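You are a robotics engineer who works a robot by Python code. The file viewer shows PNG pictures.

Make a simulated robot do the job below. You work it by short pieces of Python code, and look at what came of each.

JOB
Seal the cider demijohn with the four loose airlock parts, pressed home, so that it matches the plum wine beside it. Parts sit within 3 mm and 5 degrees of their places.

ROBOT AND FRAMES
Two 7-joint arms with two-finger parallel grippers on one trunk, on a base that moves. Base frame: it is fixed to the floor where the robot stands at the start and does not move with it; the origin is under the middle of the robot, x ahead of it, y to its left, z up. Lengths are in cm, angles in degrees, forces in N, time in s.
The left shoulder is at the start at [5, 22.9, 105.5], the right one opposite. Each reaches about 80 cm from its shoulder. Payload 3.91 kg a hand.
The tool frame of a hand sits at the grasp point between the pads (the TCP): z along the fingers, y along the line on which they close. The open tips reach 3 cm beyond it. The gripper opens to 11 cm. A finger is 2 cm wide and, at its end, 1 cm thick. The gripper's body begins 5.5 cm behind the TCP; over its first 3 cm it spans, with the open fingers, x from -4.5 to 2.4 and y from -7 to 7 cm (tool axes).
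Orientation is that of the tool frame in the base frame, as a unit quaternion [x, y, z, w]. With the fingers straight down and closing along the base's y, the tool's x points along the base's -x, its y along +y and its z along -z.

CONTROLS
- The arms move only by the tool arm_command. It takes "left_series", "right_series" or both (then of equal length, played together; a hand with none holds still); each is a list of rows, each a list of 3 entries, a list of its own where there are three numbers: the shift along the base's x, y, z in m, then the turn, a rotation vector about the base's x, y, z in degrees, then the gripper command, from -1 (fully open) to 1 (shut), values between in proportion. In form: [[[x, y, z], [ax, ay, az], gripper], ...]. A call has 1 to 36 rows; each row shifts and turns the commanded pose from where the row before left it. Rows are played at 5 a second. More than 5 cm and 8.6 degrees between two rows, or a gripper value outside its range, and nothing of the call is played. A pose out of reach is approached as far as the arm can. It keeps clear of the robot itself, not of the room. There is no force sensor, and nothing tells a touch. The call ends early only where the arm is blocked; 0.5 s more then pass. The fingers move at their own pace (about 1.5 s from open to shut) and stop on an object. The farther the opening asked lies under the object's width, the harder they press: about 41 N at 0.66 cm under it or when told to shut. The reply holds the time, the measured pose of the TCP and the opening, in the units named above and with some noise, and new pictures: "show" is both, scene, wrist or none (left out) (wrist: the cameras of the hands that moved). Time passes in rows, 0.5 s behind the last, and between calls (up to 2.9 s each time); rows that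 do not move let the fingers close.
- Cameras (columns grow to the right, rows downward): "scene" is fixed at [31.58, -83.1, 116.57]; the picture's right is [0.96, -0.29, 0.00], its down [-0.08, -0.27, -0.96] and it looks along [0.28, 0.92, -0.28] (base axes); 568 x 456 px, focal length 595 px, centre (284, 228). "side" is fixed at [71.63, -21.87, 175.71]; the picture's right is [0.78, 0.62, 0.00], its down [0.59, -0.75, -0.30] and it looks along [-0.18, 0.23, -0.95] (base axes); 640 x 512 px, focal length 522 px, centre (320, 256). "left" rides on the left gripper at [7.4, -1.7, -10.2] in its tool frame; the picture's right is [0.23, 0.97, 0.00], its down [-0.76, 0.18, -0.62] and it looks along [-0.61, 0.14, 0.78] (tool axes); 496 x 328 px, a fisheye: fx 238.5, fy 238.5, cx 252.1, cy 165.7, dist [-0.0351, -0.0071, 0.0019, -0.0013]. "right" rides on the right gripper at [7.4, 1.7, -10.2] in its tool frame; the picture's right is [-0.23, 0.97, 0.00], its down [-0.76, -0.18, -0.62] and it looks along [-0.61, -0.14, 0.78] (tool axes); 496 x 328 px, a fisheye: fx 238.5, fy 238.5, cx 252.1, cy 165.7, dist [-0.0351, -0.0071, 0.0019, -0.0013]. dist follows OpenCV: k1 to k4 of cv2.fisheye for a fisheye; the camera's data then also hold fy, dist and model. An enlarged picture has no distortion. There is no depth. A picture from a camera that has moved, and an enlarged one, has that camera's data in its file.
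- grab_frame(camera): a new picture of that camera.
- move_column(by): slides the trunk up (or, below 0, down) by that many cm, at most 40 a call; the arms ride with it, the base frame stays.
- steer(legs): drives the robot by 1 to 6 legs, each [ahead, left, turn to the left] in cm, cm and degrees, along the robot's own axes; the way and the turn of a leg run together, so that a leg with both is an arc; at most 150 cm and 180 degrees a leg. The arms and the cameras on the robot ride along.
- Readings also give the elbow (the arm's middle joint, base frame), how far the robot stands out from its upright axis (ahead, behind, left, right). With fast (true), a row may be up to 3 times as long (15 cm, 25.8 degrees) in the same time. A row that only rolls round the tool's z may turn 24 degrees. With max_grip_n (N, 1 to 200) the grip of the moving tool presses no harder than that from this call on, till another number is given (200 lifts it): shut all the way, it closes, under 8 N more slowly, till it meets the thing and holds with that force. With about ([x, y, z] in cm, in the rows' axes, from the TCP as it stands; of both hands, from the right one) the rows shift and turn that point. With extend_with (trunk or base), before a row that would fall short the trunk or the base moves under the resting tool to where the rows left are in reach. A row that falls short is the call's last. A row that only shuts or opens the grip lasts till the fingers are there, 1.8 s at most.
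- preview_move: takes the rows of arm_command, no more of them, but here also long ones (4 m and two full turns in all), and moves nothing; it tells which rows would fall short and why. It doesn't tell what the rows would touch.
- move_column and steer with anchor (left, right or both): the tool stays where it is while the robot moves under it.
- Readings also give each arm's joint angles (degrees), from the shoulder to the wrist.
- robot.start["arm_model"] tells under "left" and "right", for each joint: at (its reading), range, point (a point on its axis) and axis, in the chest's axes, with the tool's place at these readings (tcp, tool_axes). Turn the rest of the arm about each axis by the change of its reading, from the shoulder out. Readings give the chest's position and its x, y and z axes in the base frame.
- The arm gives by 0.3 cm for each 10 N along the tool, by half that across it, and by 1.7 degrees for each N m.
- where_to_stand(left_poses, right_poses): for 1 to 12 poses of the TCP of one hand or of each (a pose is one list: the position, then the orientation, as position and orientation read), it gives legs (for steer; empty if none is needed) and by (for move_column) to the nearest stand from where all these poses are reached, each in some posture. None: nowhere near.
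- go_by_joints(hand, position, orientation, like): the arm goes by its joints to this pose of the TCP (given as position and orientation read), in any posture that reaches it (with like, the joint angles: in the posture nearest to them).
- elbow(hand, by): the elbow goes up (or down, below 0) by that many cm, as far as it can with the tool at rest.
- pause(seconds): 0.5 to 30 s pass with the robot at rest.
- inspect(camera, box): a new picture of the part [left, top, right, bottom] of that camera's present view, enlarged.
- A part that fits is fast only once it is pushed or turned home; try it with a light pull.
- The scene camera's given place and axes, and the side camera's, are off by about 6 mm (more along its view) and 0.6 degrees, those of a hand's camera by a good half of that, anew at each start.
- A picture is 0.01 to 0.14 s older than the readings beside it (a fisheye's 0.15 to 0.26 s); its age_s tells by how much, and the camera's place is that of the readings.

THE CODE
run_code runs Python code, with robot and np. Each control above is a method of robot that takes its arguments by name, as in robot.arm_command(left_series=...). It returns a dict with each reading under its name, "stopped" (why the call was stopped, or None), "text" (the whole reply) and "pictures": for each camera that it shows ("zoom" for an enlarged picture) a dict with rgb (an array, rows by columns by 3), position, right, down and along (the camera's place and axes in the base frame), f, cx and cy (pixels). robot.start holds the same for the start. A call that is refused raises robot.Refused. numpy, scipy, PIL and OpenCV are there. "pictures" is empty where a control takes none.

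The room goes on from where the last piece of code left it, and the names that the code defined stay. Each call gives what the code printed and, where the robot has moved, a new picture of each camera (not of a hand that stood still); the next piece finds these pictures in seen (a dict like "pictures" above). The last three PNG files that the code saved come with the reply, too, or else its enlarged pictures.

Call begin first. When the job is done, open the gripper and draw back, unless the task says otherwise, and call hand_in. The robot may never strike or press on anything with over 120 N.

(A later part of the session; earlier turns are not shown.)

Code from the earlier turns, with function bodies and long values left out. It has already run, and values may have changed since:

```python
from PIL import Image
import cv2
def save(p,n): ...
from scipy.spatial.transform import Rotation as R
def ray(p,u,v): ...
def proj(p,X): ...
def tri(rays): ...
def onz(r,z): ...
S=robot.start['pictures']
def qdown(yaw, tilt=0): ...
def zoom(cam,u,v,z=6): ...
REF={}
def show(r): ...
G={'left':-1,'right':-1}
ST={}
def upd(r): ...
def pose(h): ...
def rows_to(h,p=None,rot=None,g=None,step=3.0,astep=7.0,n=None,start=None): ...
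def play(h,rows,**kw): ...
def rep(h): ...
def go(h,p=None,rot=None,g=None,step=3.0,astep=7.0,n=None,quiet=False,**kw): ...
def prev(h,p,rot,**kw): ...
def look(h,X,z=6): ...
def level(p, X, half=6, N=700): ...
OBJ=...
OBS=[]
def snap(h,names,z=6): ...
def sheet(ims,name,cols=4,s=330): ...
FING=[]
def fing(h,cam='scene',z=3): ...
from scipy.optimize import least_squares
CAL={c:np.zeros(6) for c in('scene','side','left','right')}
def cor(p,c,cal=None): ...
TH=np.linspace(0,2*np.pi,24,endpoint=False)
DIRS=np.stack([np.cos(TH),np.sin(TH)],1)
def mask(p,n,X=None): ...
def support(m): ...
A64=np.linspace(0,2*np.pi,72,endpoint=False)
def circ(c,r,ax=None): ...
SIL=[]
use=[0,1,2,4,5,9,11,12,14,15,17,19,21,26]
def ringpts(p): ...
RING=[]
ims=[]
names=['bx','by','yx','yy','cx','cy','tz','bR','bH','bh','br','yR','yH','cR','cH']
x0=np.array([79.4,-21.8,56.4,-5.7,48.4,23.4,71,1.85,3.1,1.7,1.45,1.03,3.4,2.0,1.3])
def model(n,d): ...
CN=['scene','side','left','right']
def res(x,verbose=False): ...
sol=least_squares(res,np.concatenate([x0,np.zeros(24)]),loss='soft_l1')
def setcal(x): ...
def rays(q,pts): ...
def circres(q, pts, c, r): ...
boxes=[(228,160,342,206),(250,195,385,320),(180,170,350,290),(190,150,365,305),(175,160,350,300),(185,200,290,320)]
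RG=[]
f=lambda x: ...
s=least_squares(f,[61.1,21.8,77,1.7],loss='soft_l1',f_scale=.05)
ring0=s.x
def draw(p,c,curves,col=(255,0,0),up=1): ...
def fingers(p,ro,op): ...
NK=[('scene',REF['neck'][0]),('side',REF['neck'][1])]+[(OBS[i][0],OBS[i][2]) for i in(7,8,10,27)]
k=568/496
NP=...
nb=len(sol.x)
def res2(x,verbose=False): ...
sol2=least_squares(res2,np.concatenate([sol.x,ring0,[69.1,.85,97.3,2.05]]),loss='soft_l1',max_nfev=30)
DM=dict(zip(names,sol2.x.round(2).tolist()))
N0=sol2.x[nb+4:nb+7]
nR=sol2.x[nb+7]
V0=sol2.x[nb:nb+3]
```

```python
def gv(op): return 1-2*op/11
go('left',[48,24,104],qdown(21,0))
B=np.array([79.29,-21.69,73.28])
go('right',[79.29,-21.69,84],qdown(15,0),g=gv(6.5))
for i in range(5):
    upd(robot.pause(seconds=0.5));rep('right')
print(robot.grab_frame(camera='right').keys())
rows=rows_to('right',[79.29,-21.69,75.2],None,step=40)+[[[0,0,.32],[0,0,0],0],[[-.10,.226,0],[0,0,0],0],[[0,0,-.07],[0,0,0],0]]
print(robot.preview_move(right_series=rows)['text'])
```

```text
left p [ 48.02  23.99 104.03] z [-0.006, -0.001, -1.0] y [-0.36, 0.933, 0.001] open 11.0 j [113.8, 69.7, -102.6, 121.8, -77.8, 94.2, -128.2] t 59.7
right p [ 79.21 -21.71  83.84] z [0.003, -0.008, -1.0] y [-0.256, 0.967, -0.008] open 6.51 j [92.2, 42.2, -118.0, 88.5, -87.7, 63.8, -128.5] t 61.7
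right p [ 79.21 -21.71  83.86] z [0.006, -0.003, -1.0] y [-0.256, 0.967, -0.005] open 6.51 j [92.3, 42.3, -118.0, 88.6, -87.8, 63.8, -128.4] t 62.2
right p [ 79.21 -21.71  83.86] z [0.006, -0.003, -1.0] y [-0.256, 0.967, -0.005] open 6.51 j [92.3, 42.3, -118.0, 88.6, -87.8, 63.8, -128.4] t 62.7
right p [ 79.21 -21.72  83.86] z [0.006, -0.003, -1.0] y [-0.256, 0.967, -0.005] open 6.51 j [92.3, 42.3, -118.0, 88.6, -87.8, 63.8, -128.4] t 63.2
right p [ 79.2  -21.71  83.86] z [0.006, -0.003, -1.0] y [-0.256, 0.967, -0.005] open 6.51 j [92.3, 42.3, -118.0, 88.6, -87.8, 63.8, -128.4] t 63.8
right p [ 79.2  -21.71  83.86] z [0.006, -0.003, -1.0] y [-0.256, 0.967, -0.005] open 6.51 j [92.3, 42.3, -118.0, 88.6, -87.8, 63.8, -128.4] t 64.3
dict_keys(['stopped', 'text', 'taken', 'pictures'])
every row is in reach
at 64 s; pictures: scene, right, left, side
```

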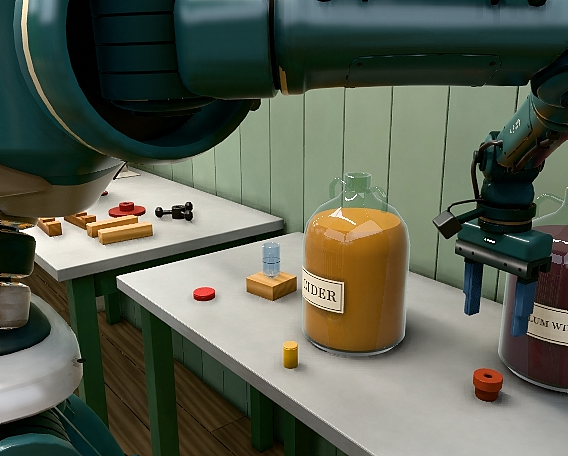

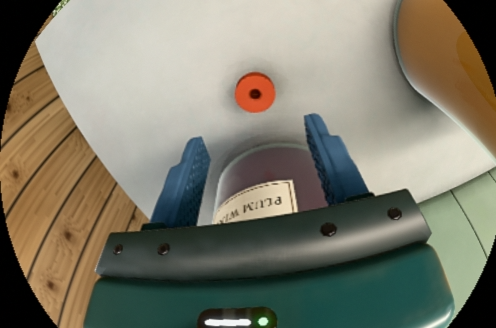

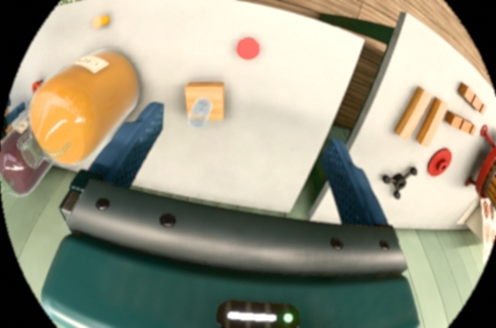

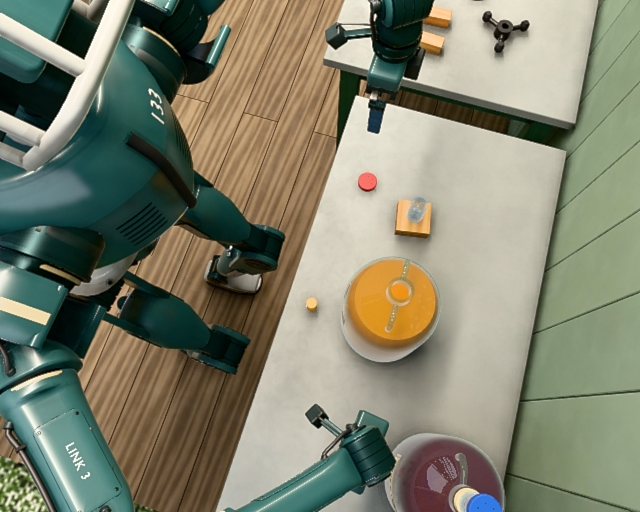

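```python
def lookc(h,X,z=6):
    if h in('scene','side'): u,v=proj(cor(S[h],h),X);return zoom(h,u,v,z)
    f=robot.grab_frame(camera=h)['pictures'][h]
    u,v=proj(cor(f,h),X); return zoom(h,u,v,z)
def fine(h,p,rot,it=3,tol=0.04,**kw):
    for i in range(it):
        p0,r0=pose(h)
        if np.linalg.norm(p0-p)<tol and np.degrees((rot*r0.inv()).magnitude())<0.25: break
        play(h,rows_to(h,p,rot,step=1.5)+[[[0,0,0],[0,0,0],G[h]]],**kw)
    rep(h)
def shape(n,c,ax=None):
    d=DM
    if n=='bung': L=[(d['bH'],d['bR']-.03),(d['bH']-.04,d['bR']),(d['bh'],d['bR']),(.3,d['br']),(0.03,d['br']-.15)];H=d['bH']
    if n=='yellow': L=[(d['yH'],d['yR']-.08),(d['yH']-.08,d['yR']),(0,d['yR'])];H=d['yH']
    if n=='cap': L=[(d['cH'],d['cR']-.08),(d['cH']-.08,d['cR']),(0,d['cR'])];H=d['cH']
    ax=R.identity() if ax is None else ax
    return [circ(np.array(c)+ax.apply([0,0,z-H]),r,ax) for z,r in L]
def fitxy(n,c,p,X):
    s=support(mask(p,n,X));q=cor(p,c)
    f=lambda x:(proj(q,np.vstack(shape(n,[x[0],x[1],X[2]])))@DIRS.T).max(0)-s
    o=least_squares(f,X[:2],loss='soft_l1');return o.x,o.fun.std()
p=lookc('right',B);print(fitxy('bung','right',p,B))
# plum axis from the two level views
for k in('plum1','plum2'): print(k,cor(REF[k],'right')['position'])
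PL=tri([ray(cor(REF['plum1'],'right'),250,288),ray(cor(S['side'],'side'),485,511)]);print(PL)
im=draw(seen['side'],'side',[circ([*PL[0][:2],z],8.3) for z in(70.3,88)])
Image.fromarray(im).save('a.png')
```

```text
(array([ 79.25, -21.78]), np.float64(0.27003575879105934))
plum1 [ 65.12 -22.7  107.29]
plum2 [ 71.43 -23.39 102.12]
(array([ 95.32, -17.53, 101.83]), [0.14, 0.14])
at 64 s; pictures: a.png
```

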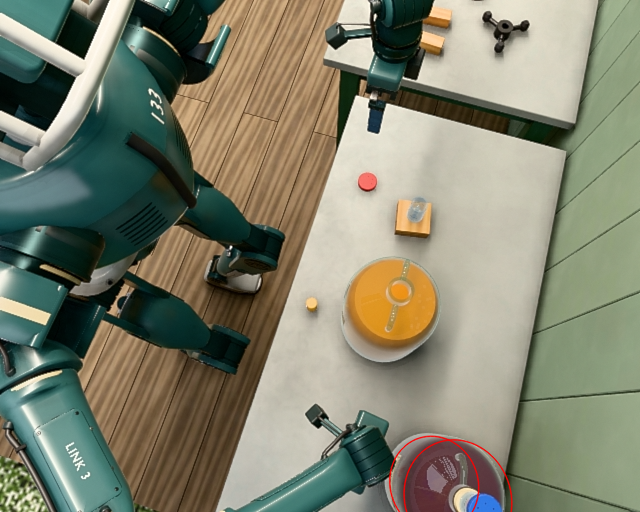

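```python
B=np.array([79.27,-21.74,73.28]);RB=qdown(15,0)
go('right',[*B[:2],77.5],RB,step=1.5)
fine('right',np.array([*B[:2],75.25]),RB)
p=lookc('right',B);a=draw(p,'right',shape('bung',B))
p=lookc('scene',B);b=draw(p,'scene',shape('bung',B)+fingers(*pose('right'),ST['right_opening']))
sheet([a,b],'a.png',2,560)
```

```text
right p [ 79.3  -21.81  77.67] z [-0.008, -0.003, -1.0] y [-0.262, 0.965, -0.001] open 6.51 j [84.9, 39.1, -118.4, 82.0, -89.3, 58.5, -130.8] t 65.6
STOPPED stopped in row 2 (right hand): the arm was blocked; the commanded pose is now the measured one
clock: 67.9
left_position: [47.89, 24.16, 104.17]
left_orientation: [-0.183, 0.983, 0.0, 0.0]
left_opening: 11.0
left_joint angles: [113.6, 69.7, -101.9, 121.7, -77.7, 94.7, -128.3]
left_elbow: [21.05, 37.72, 120.38]
right_position: [79.62, -21.63, 76.1]
right_orientation: [-0.137, 0.99, 0.018, -0.008]
right_opening: 6.59
right_joint angles: [81.8, 38.9, -116.7, 78.7, -88.0, 56.5, -134.7]
right_elbow: [66.86, -43.82, 111.23]
right joints allow a turn about the tool's z of: [300.0, -30.0]
trunk travel left (down, up): [-37.7, 12.6]
robot x, y, heading: [23.68, -16.24, 21.1]
stands out: [55.1, 29.5, 57.8, 48.2]
chest position: [23.9, -16.33, 115.44]
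chest axes: [[0.9339, 0.3575, 0.0015], [-0.3575, 0.9339, -0.0001], [-0.0014, -0.0004, 1.0]]
stopped in row 2 (right hand): the arm was blocked; the commanded pose is now the measured one
right p [ 79.62 -21.63  76.1 ] z [-0.021, 0.033, -0.999] y [-0.271, 0.962, 0.038] open 6.59 j [81.8, 38.9, -116.7, 78.7, -88.0, 56.5, -134.7] t 67.9
at 68 s; pictures: scene, right, side, a.png
```

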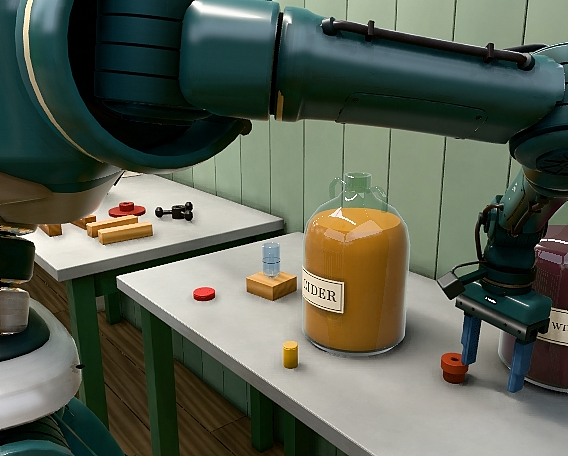

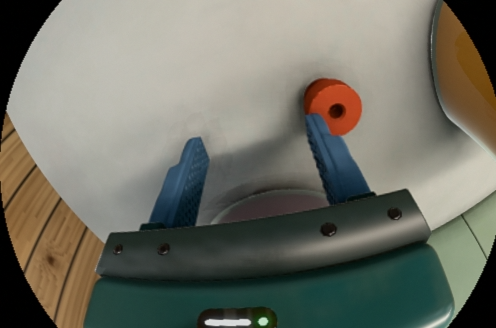

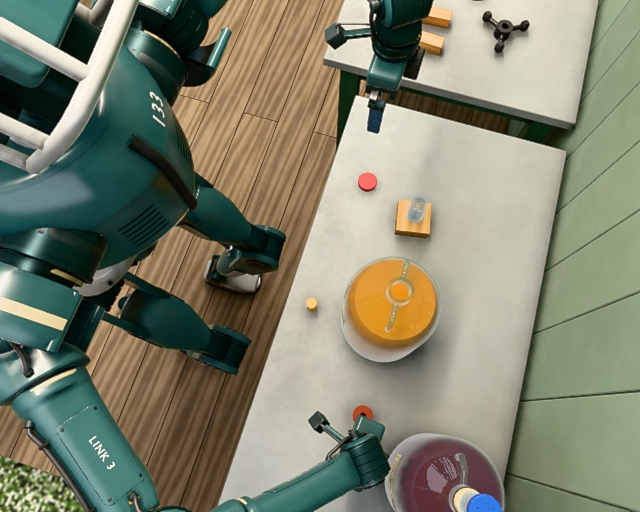

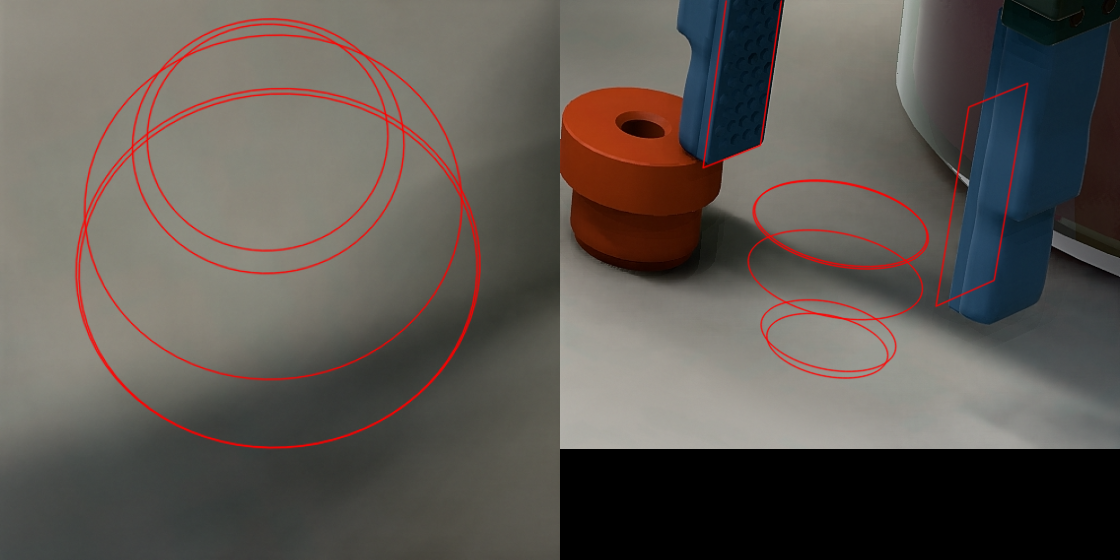

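```python
p0,r0=pose('right')
go('right',p0+[0,0,2],None,step=1)
go('right',[78,-19,85],RB,step=2)
upd(robot.pause(seconds=1))
Bg=onz(ray(cor(S['scene'],'scene'),454,357),73.28);print(Bg)
ims=[]
for c in('right','scene'):
    p=lookc(c,Bg);xy,e=fitxy('bung',c,p,Bg);print(c,xy,e);ims.append(draw(p,c,shape('bung',[*xy,73.28])))
Y=np.array([DM['yx'],DM['yy'],DM['tz']+DM['yH']]);C=np.array([DM['cx'],DM['cy'],DM['tz']+DM['cH']])
p=lookc('side',Y);ims.append(draw(p,'side',shape('yellow',Y)))
p=lookc('side',C);ims.append(draw(p,'side',shape('cap',C)))
p=lookc('side',N0);ims.append(draw(p,'side',[circ(N0,nR)]))
p=lookc('scene',V0);ims.append(draw(p,'scene',[circ(V0,1.78)]))
sheet(ims,'a.png',3,440)
```

```text
right p [ 79.7  -21.63  77.69] z [-0.011, 0.025, -1.0] y [-0.271, 0.962, 0.027] open 6.52 j [84.0, 39.9, -116.6, 81.3, -88.6, 58.2, -133.1] t 68.9
right p [ 77.93 -18.79  84.96] z [0.002, 0.0, -1.0] y [-0.252, 0.968, -0.0] open 6.52 j [92.4, 40.2, -114.6, 90.5, -88.4, 66.9, -124.0] t 70.1
[ 77.6  -15.94  73.28]
right [ 77.35 -16.42] 0.43494783098514866
scene [ 77.42 -16.46] 0.4941545136181936
at 71 s; pictures: scene, right, side, a.png
```

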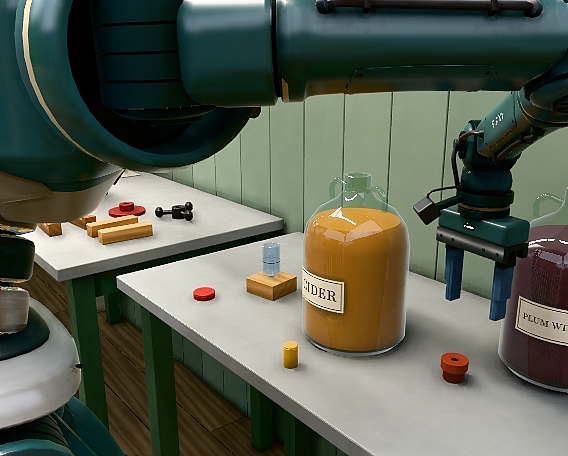

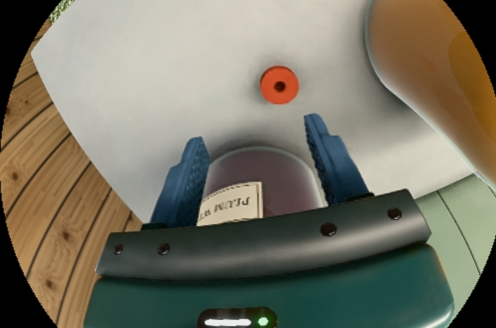

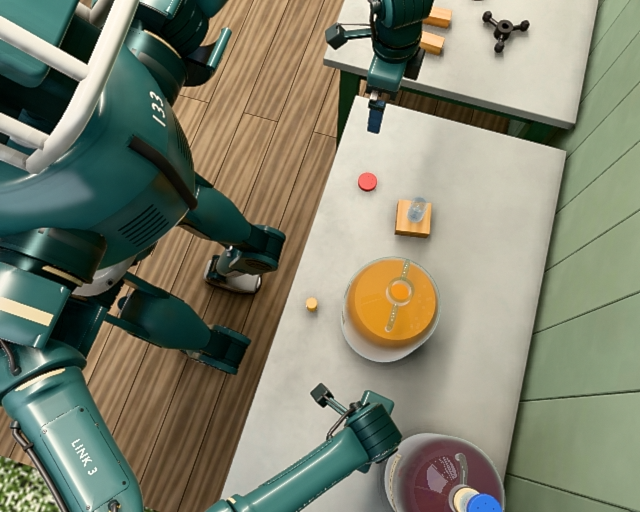

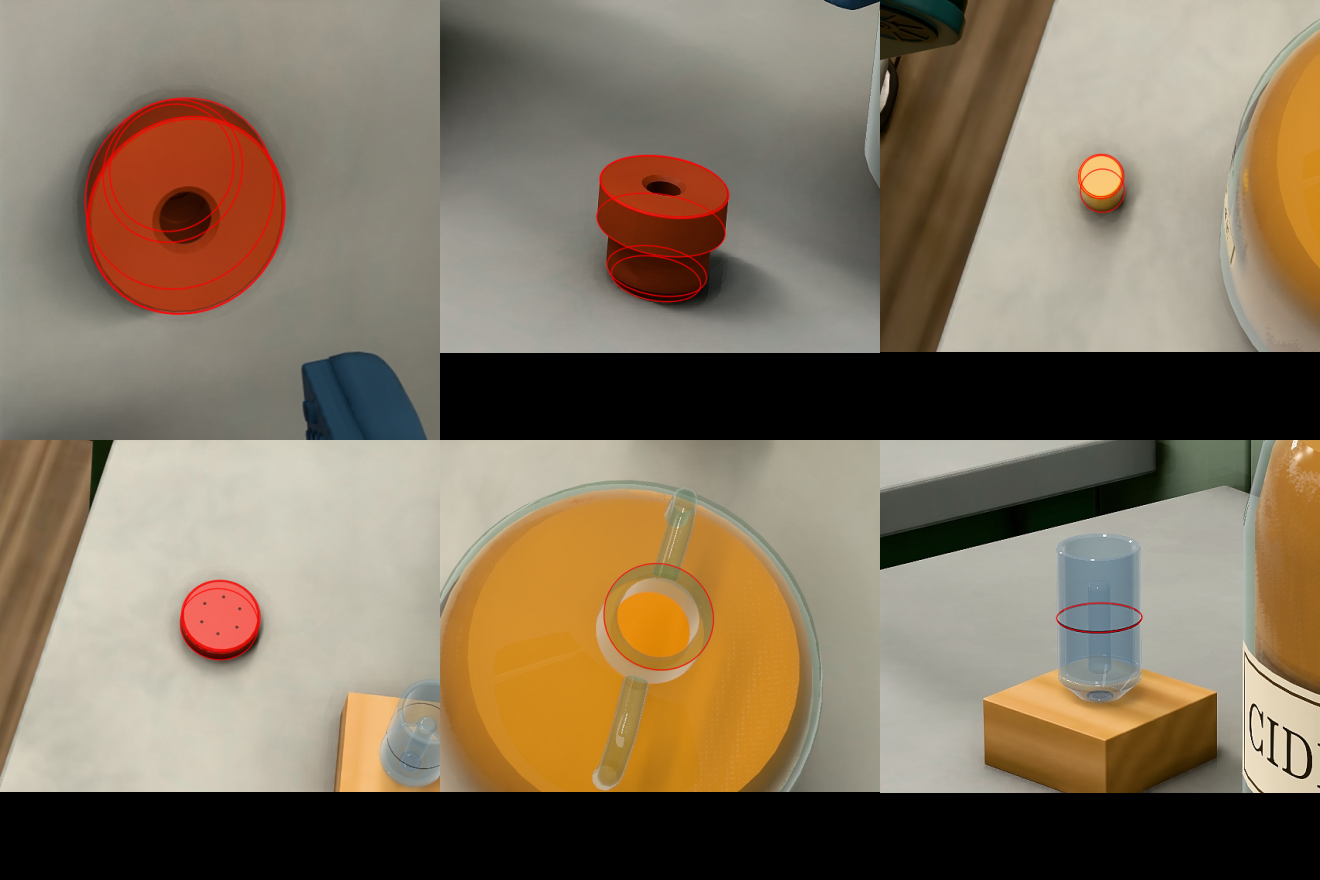

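```python
def fine(h,p,rot,it=3,tol=0.04,maxerr=0.45,**kw):
    p=np.array(p,float)
    for i in range(it):
        p0,r0=pose(h)
        if np.linalg.norm(p0-p)<tol and np.degrees((rot*r0.inv()).magnitude())<0.25: break
        if i>0 and np.linalg.norm(p0-p)>maxerr: print('large residual, no more corrections');break
        r=play(h,rows_to(h,p,rot,step=1.0)+[[[0,0,0],[0,0,0],G[h]]],**kw)
        if r['stopped']: break
    rep(h)
B=np.array([77.38,-16.44,73.28])
go('right',[*B[:2],83],RB,step=1.5)
go('right',[*B[:2],77.6],RB,step=1.5)
upd(robot.pause(seconds=1))
p=lookc('right',B,4);xy,e=fitxy('bung','right',p,B);print(xy,e);a=draw(p,'right',shape('bung',B))
if np.linalg.norm(xy-B[:2])<0.3:
    fine('right',[*B[:2],75.25],RB)
p=lookc('scene',B);b=draw(p,'scene',shape('bung',B)+fingers(*pose('right'),ST['right_opening']))
sheet([a,b],'a.png',2,560)
```

```text
right p [ 77.43 -16.59  82.9 ] z [-0.004, -0.003, -1.0] y [-0.26, 0.966, -0.001] open 6.52 j [89.3, 35.5, -114.5, 87.1, -89.1, 65.4, -122.8] t 72.2
right p [ 77.3  -16.45  77.64] z [-0.006, -0.003, -1.0] y [-0.26, 0.966, -0.001] open 6.52 j [83.8, 32.3, -116.9, 81.5, -90.9, 59.7, -123.5] t 73.3
[ 77.45 -16.4 ] 0.4228073737937865
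right p [ 77.34 -16.43  75.41] z [-0.002, -0.002, -1.0] y [-0.262, 0.965, -0.002] open 6.52 j [81.0, 31.0, -117.1, 78.5, -91.8, 57.6, -124.4] t 76.4
at 76 s; pictures: scene, right, side, a.png
```

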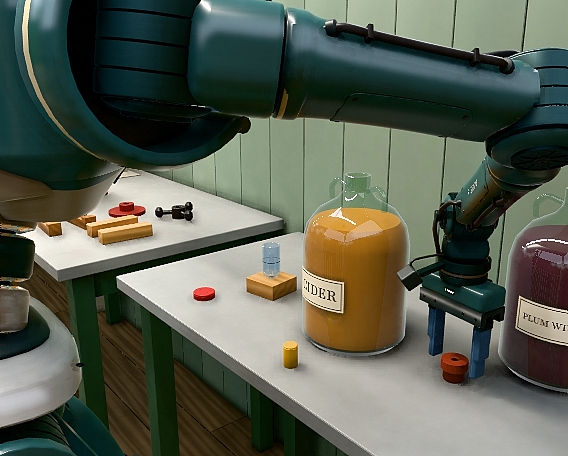

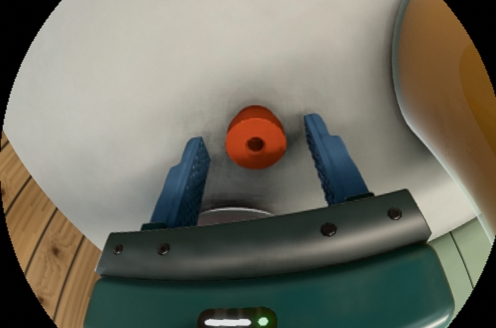

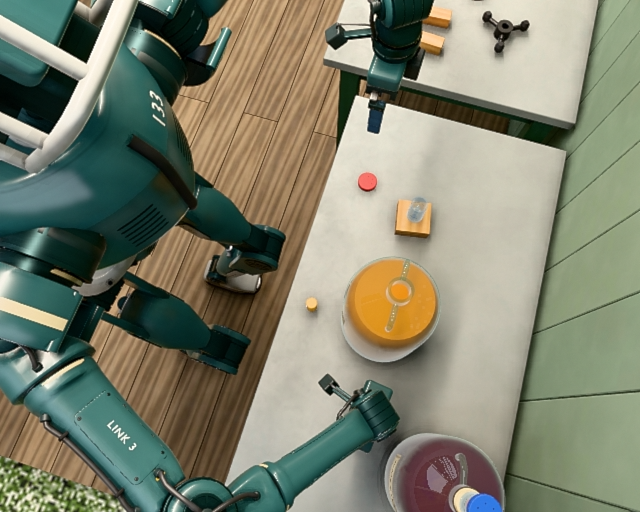

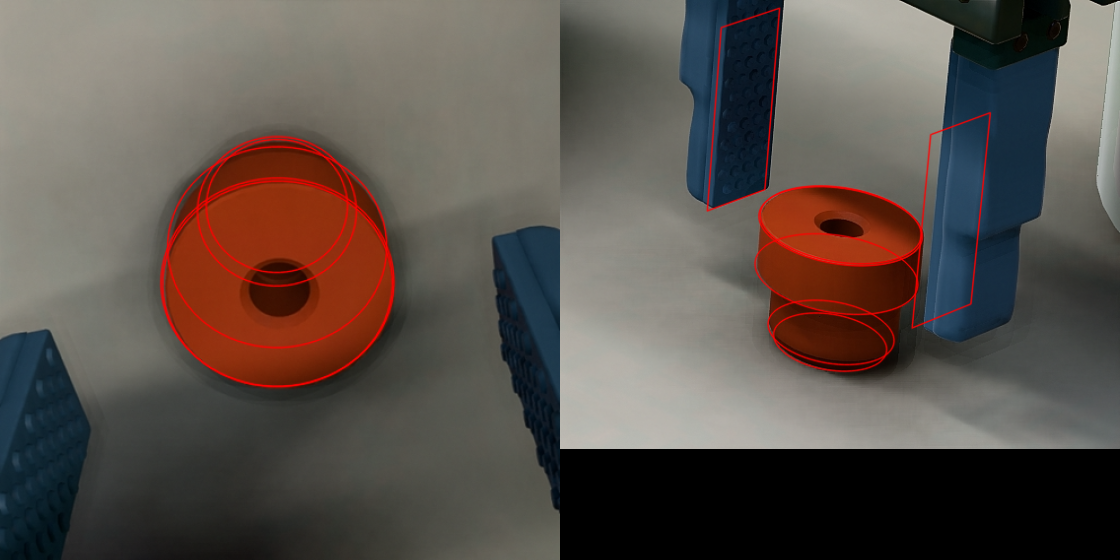

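```python
def nudge(h,d,rv=(0,0,0),n=1,hold=1,**kw):
    rows=[[(np.array(d)/100/n).tolist(),(np.array(rv,float)/n).tolist(),G[h]] for _ in range(n)]+[[[0,0,0],[0,0,0],G[h]]]*hold
    r=play(h,rows,**kw);rep(h);return r
def grip(h,g,**kw):
    r=play(h,[[[0,0,0],[0,0,0],g]]*3,**kw);rep(h);return r
nudge('right',[0.05,0,-0.2])
upd(robot.pause(seconds=.5));rep('right')
grip('right',gv(4.6))
grip('right',1,max_grip_n=40)
upd(robot.pause(seconds=.5));rep('right')
pg,rg=pose('right')
nudge('right',[0,0,4],n=4)
p1,r1=pose('right')
offB=rg.inv().apply(B-pg);print('off',offB)
Bh=p1+r1.apply(offB)
p=lookc('right',Bh,4);a=draw(p,'right',shape('bung',Bh))
p=lookc('scene',Bh);b=draw(p,'scene',shape('bung',Bh)+fingers(*pose('right'),ST['right_opening']))
sheet([a,b],'a.png',2,560)
```

```text
right p [ 77.39 -16.57  75.09] z [-0.002, -0.002, -1.0] y [-0.26, 0.966, -0.002] open 6.52 j [80.7, 30.9, -117.1, 78.2, -91.8, 57.5, -124.5] t 76.9
right p [ 77.38 -16.56  75.1 ] z [-0.002, -0.002, -1.0] y [-0.26, 0.966, -0.002] open 6.52 j [80.7, 30.9, -117.1, 78.2, -91.8, 57.5, -124.4] t 77.4
right p [ 77.38 -16.55  75.11] z [-0.002, -0.002, -1.0] y [-0.26, 0.966, -0.002] open 4.62 j [80.8, 30.9, -117.1, 78.2, -91.8, 57.5, -124.4] t 78.4
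right p [ 77.37 -16.54  75.11] z [-0.002, -0.0, -1.0] y [-0.26, 0.966, 0.0] open 3.59 j [80.8, 30.9, -117.1, 78.3, -91.8, 57.4, -124.4] t 79.4
right p [ 77.38 -16.54  75.11] z [-0.002, -0.0, -1.0] y [-0.26, 0.966, 0.0] open 3.59 j [80.8, 30.9, -117.1, 78.3, -91.8, 57.5, -124.4] t 79.9
right p [ 77.43 -16.38  79.11] z [-0.002, -0.0, -1.0] y [-0.26, 0.966, 0.0] open 3.59 j [85.2, 33.3, -115.8, 83.1, -90.7, 61.4, -123.3] t 81.2
off [-0.03  0.1   1.83]
at 81 s; pictures: scene, right, side, a.png
```

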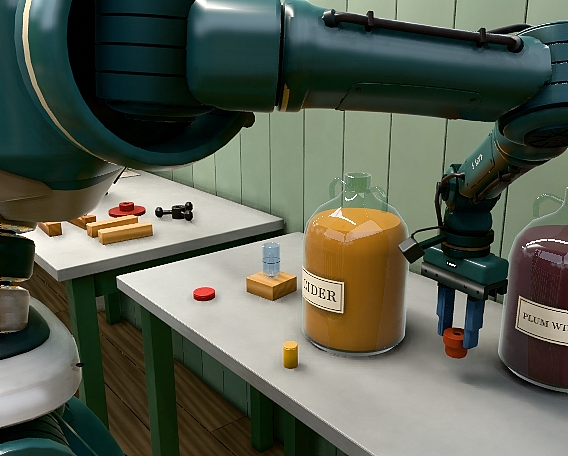

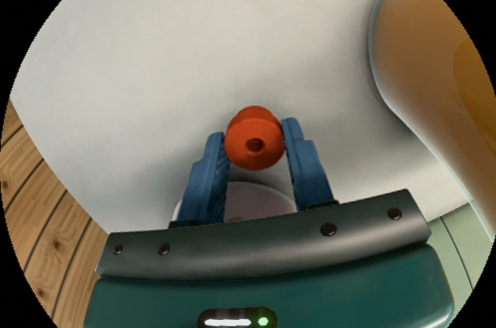

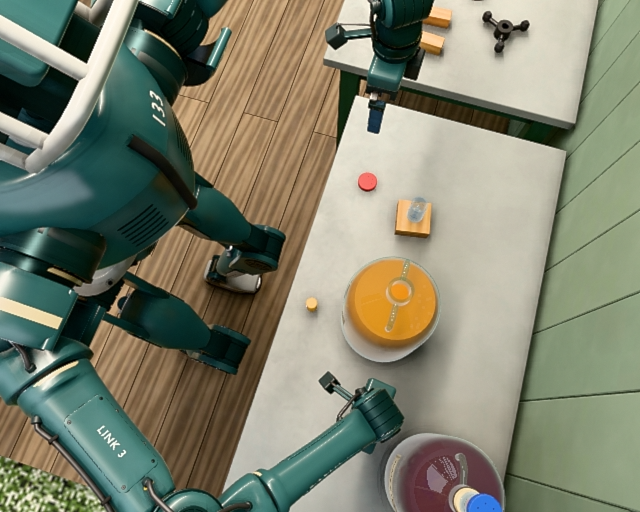

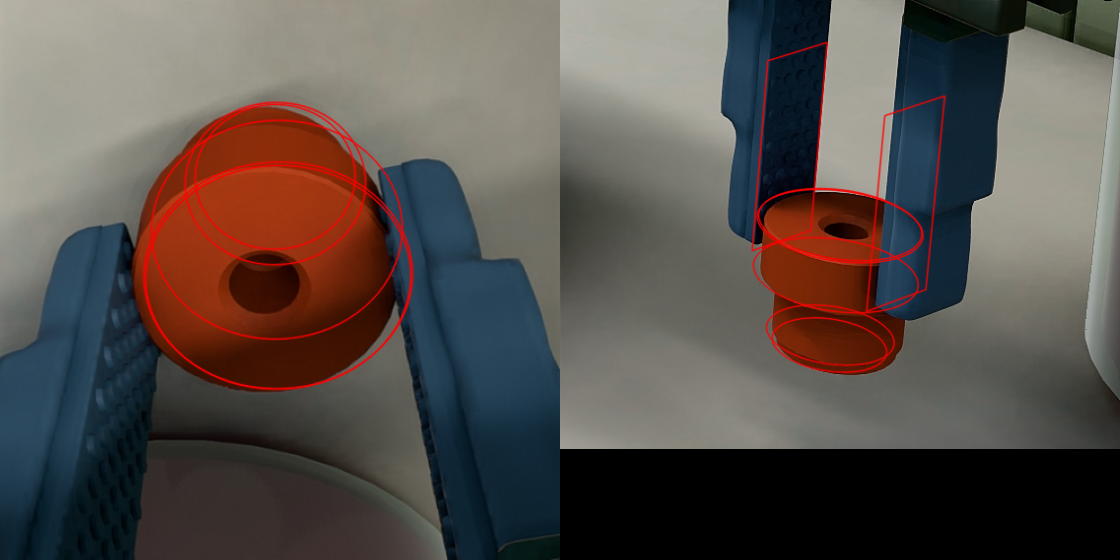

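```python
xy,e=fitxy('bung','right',lookc('right',Bh,4),Bh);offB=r1.inv().apply(np.array([*xy,Bh[2]])-p1);print(offB,e)
go('right',[76,-16,105.5],RB)
go('right',[N0[0],N0[1],105.5],RB)
def obs_pose(yaw,dist,z,tilt=55):
    a=np.radians(yaw);return np.array([N0[0]-dist*np.cos(a),N0[1]-dist*np.sin(a),z]),qdown(yaw,tilt)
prev('left',*obs_pose(-40,16,99.5))
prev('left',*obs_pose(-30,16,99.5))
```

```text
[-0.05 -0.12  1.83] 0.7322335644274721
right p [ 76.01 -16.14 105.61] z [-0.002, -0.002, -1.0] y [-0.262, 0.965, -0.002] open 3.59 j [112.3, 39.0, -104.9, 93.4, -72.8, 88.8, -122.2] t 83.5
right p [ 69.35   0.94 105.25] z [-0.004, 0.003, -1.0] y [-0.252, 0.968, 0.004] open 3.59 j [109.2, 10.6, -101.7, 78.7, -69.8, 86.1, -108.3] t 85.4
left hand would fall short: row 10 (row 10: joint 3, 7 at its end (1 is at the shoulder); short by 0.4 cm and 3.0 degrees; another posture of the arm reaches the last pose; with extend_with the robot looks for a place from which the rows are in reach)
every row is in reach
at 85 s; pictures: scene, right, side, 180_zoom.png
```

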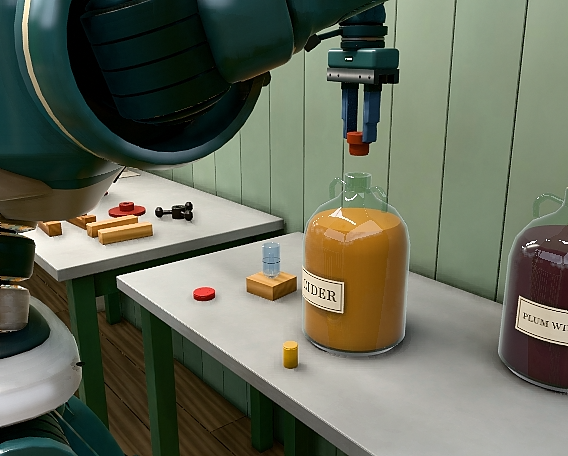

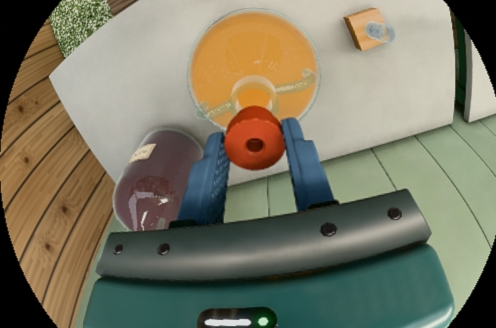

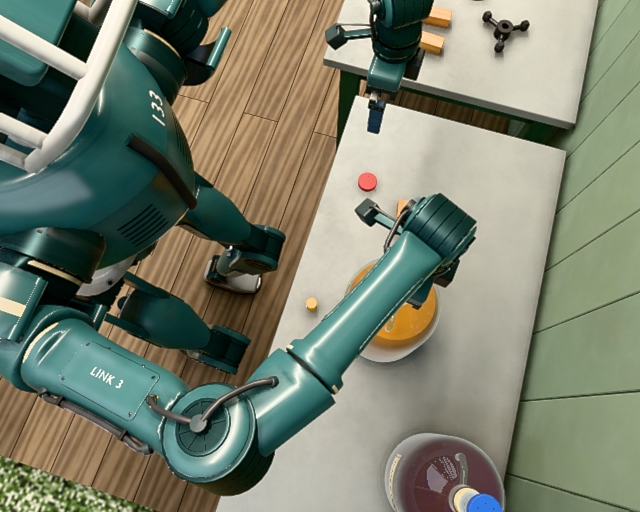

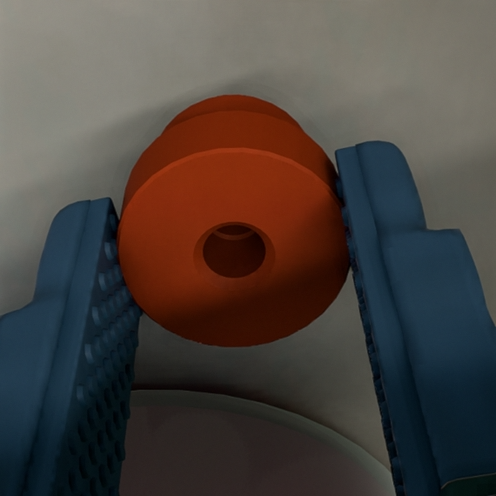

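```python
go('left',*obs_pose(-28,16,99.5))
def tcp_for(h,off,X,rot): return np.array(X)-rot.apply(off)
fine('right',tcp_for('right',offB,N0+[0,0,3.25+0.5],RB),RB)
upd(robot.pause(seconds=.6))
def lv(c,X,half=4,N=640,z=6,curves=()):
    q=cor(lookc(c,X,z),c);im=level(q,X,half,N)
    o=q['position'];dh=np.array(X)-o;dh[2]=0;a=dh/np.linalg.norm(dh);rt=np.cross(a,[0,0,1.])
    for P in curves:
        d=P-o;t=((np.array(X)-o)@a)/(d@a);Q=o+d*t[:,None]-X
        uv=np.stack([(Q@rt+half),(half-Q[:,2])],1)/(2*half)*(N-1)
        cv2.polylines(im,[np.round(uv*16).astype(np.int32)],True,(0,255,255),1,cv2.LINE_AA,4)
    print(c,'right dir',rt.round(2),'px/cm',round((N-1)/(2*half),1))
    return im
def two(X,half=4,curves=(),obs='left',name='a.png',z=6):
    Image.fromarray(np.hstack([lv('scene',X,half,curves=curves),lv(obs,X,half,z=z,curves=curves)])).save(name)
p1,r1=pose('right');Bh=p1+r1.apply(offB);print(Bh,N0)
two(N0+[0,0,1],3.5)
```

```text
left p [55.01  8.65 99.64] z [0.717, -0.386, -0.581] y [0.474, 0.881, -0.0] open 11.0 j [90.9, 70.8, -104.6, 142.7, -136.4, 34.4, -135.3] t 88.0
right p [ 69.2    1.04 102.62] z [-0.0, 0.002, -1.0] y [-0.262, 0.965, 0.002] open 3.59 j [107.0, 10.7, -102.9, 80.2, -71.8, 83.6, -107.6] t 88.9
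[ 69.27   0.94 100.83] [69.29  0.95 97.05]
scene right dir [ 0.91 -0.41  0.  ] px/cm 91.3
left right dir [-0.43 -0.9   0.  ] px/cm 91.3
at 89 s; pictures: scene, right, left, side, a.png
```

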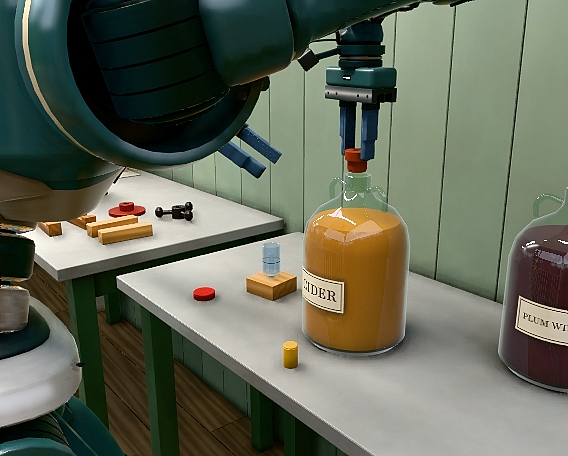

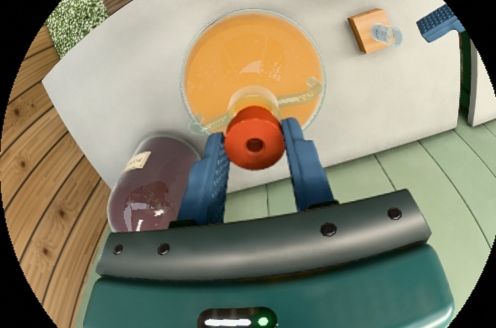

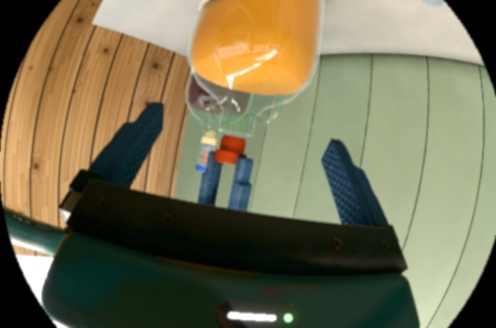

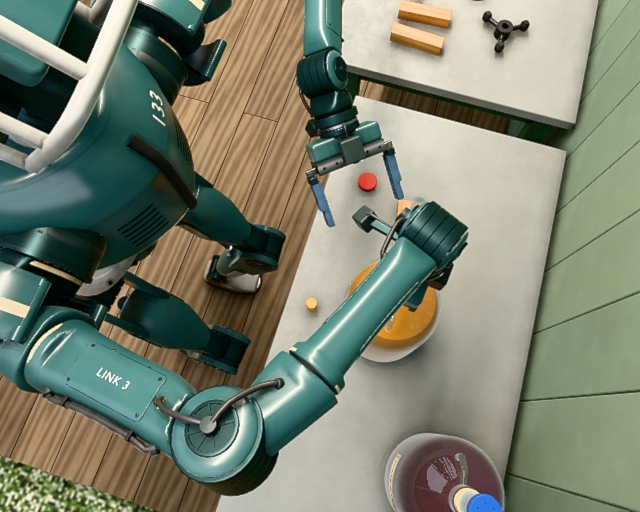

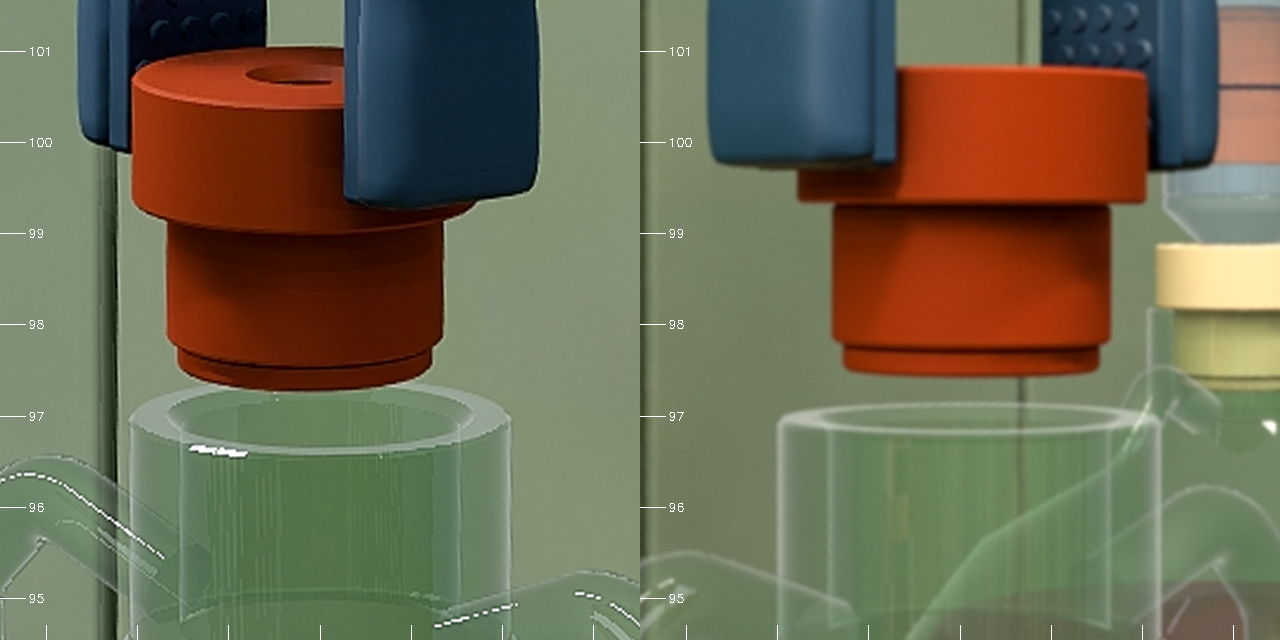

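```python
offB=r1.inv().apply(Bh-np.array([0.16,-0.05,0])-p1);print(offB)
T=tcp_for('right',offB,N0,RB)[:2];print(T)
fine('right',[*T,102.3],RB,it=4)
upd(robot.pause(seconds=.6));rep('right')
two(N0+[0,0,1],3.5)
```

```text
[ 0.09 -0.03  1.83]
[69.37  1.  ]
right p [ 69.39   0.89 102.38] z [-0.001, 0.004, -1.0] y [-0.254, 0.967, 0.004] open 3.59 j [106.6, 10.6, -103.0, 79.7, -72.0, 83.5, -107.5] t 91.7
right p [ 69.37   0.92 102.36] z [0.002, 0.002, -1.0] y [-0.254, 0.967, 0.002] open 3.59 j [106.6, 10.6, -103.0, 79.7, -72.0, 83.4, -107.5] t 92.3
scene right dir [ 0.91 -0.41  0.  ] px/cm 91.3
left right dir [-0.43 -0.9   0.  ] px/cm 91.3
at 92 s; pictures: scene, right, side, a.png
```

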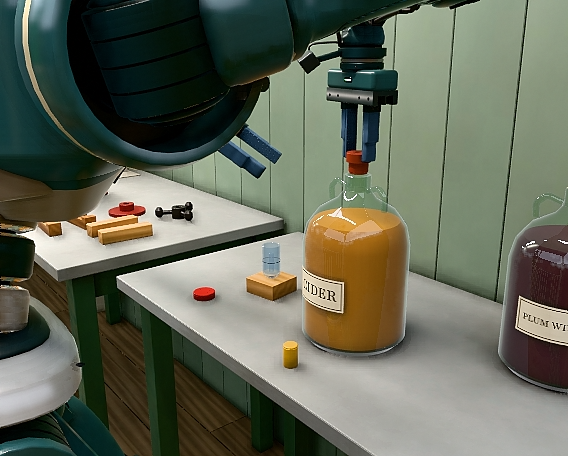

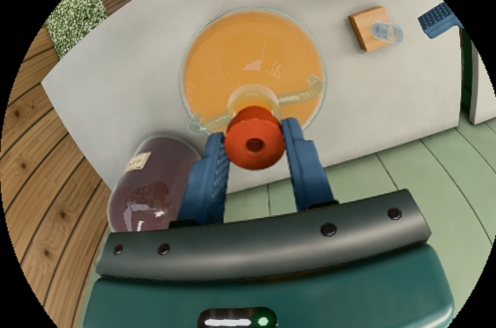

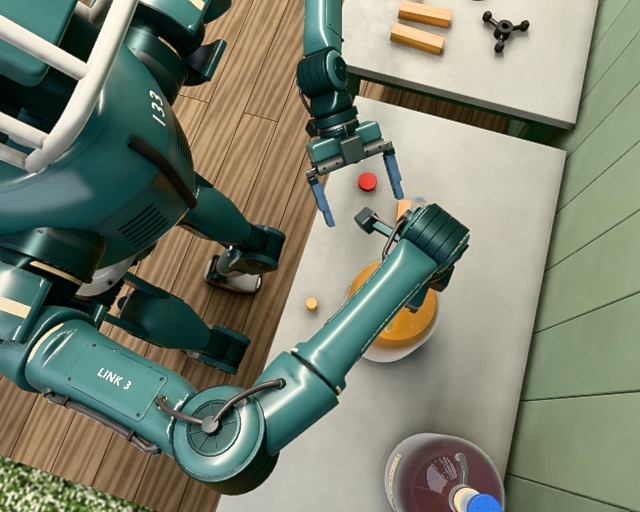

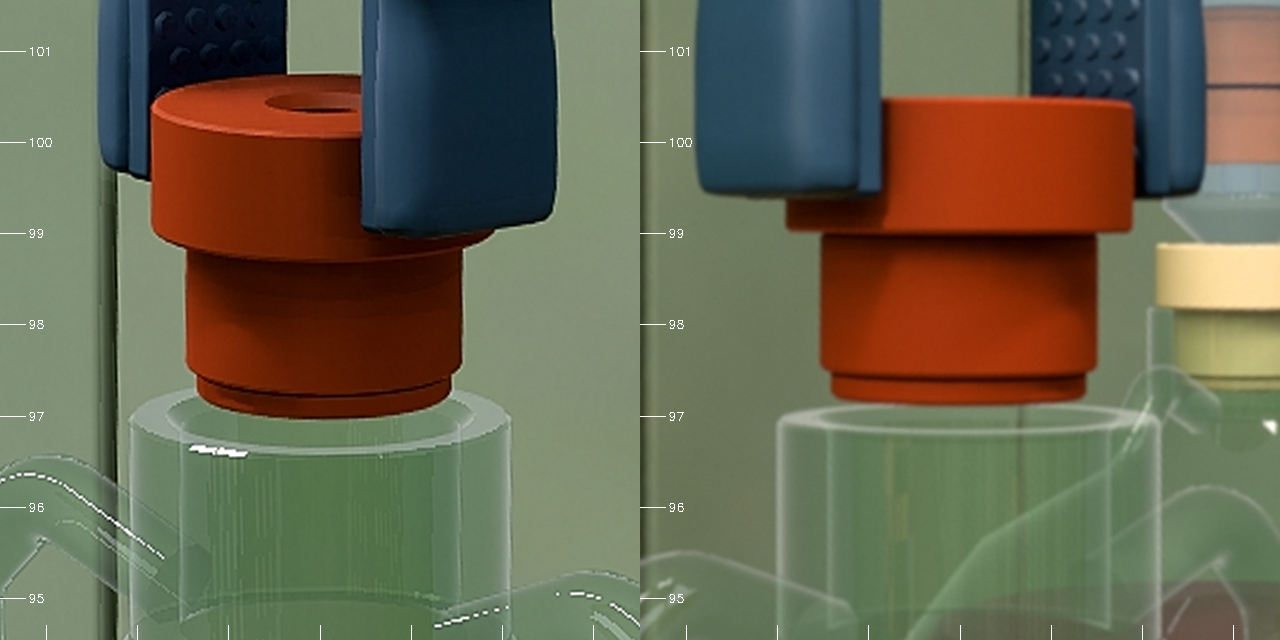

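```python
nudge('right',[-0.088,-0.092,-0.2],hold=2)
two(N0+[0,0,1],3.5)
```

```text
right p [ 69.2    0.87 102.17] z [-0.001, 0.004, -1.0] y [-0.254, 0.967, 0.004] open 3.59 j [107.5, 10.6, -104.4, 80.0, -70.8, 82.4, -107.7] t 93.0
scene right dir [ 0.91 -0.41  0.  ] px/cm 91.3
left right dir [-0.43 -0.9   0.  ] px/cm 91.3
at 93 s; pictures: scene, side, a.png
```

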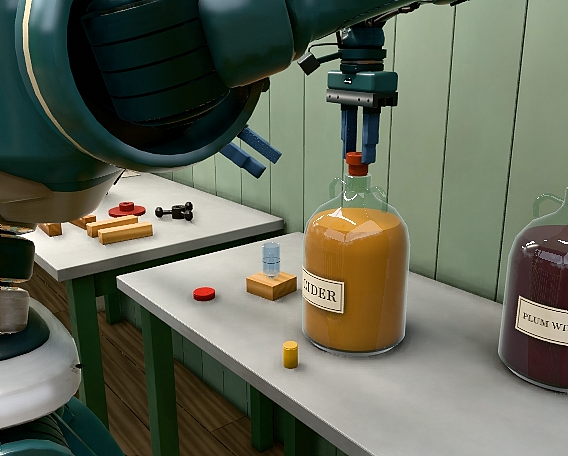

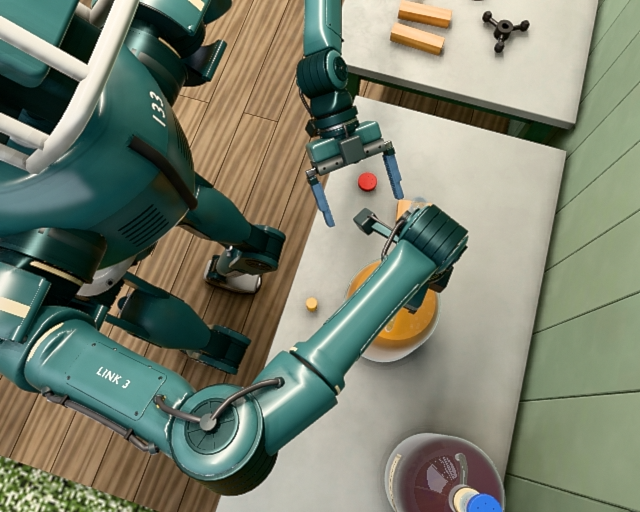

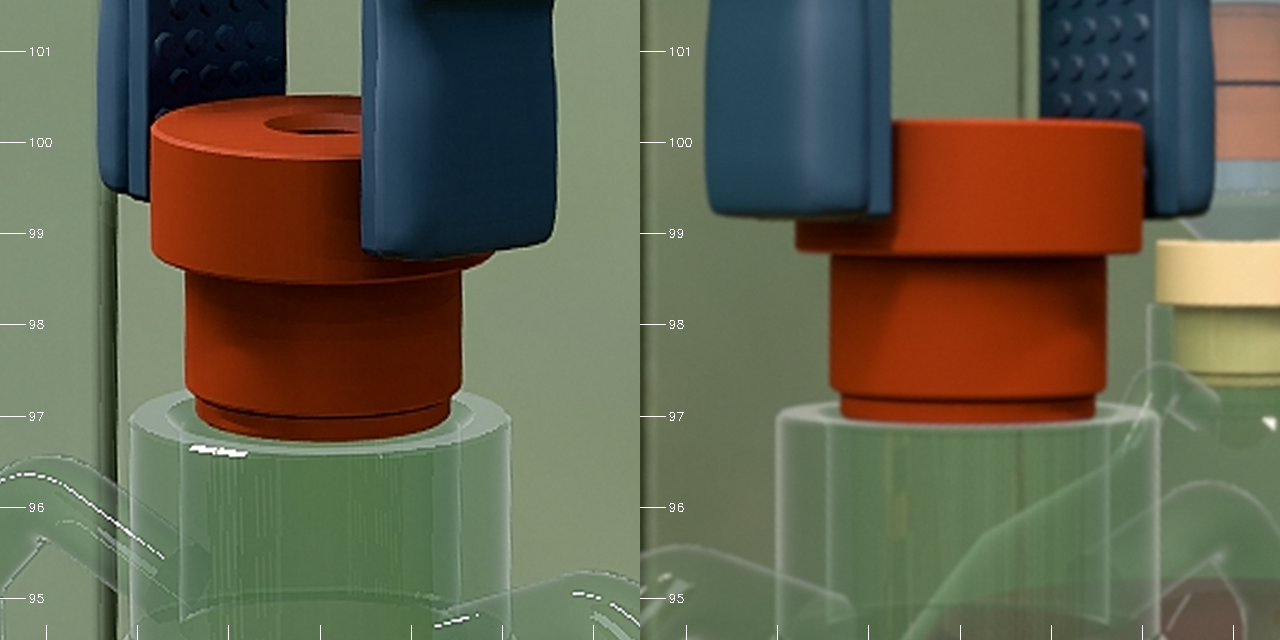

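```python
nudge('right',[-0.025,0.01,-1.2],n=6,hold=2)
two(N0+[0,0,1],3.5)
```

```text
right p [ 69.33   0.93 100.91] z [0.002, 0.002, -1.0] y [-0.254, 0.967, 0.002] open 3.59 j [106.4, 10.5, -105.0, 80.4, -71.8, 81.3, -107.4] t 94.7
scene right dir [ 0.91 -0.41  0.  ] px/cm 91.3
left right dir [-0.43 -0.9   0.  ] px/cm 91.3
at 95 s; pictures: scene, right, side, a.png
```

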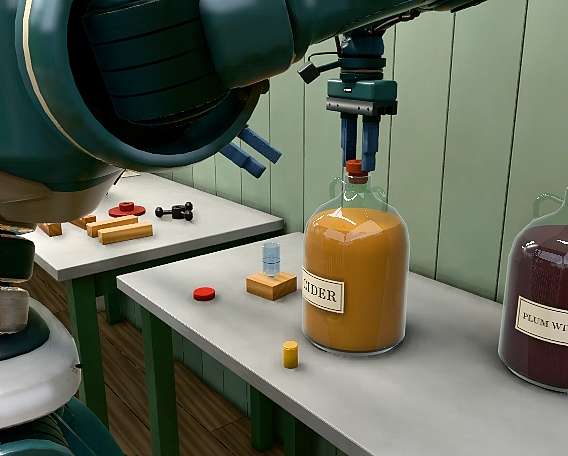

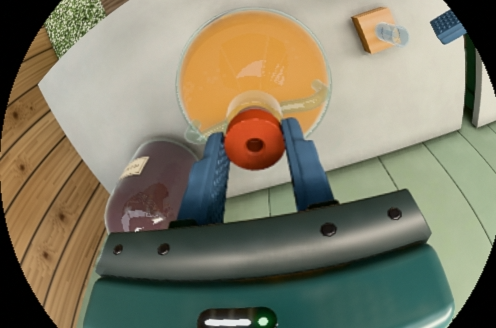

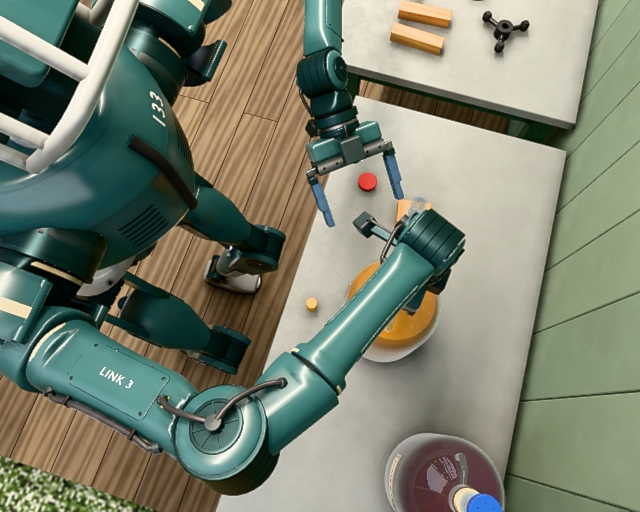

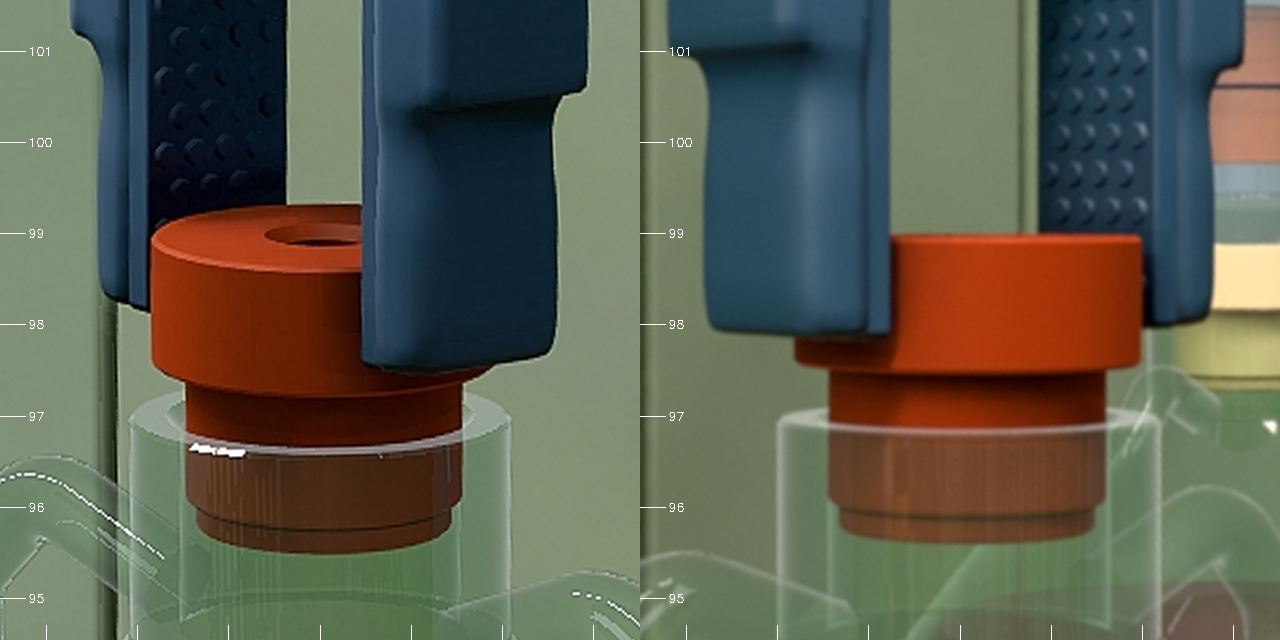

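```python
nudge('right',[0,0,-0.9],n=6,hold=2)
two(N0+[0,0,1],3.5)
```

```text
right p [ 69.2    0.95 100.17] z [0.002, 0.0, -1.0] y [-0.252, 0.968, -0.0] open 3.59 j [105.8, 10.4, -105.3, 80.4, -72.3, 80.9, -107.3] t 96.4
scene right dir [ 0.91 -0.41  0.  ] px/cm 91.3
left right dir [-0.43 -0.9   0.  ] px/cm 91.3
at 96 s; pictures: scene, right, side, a.png
```

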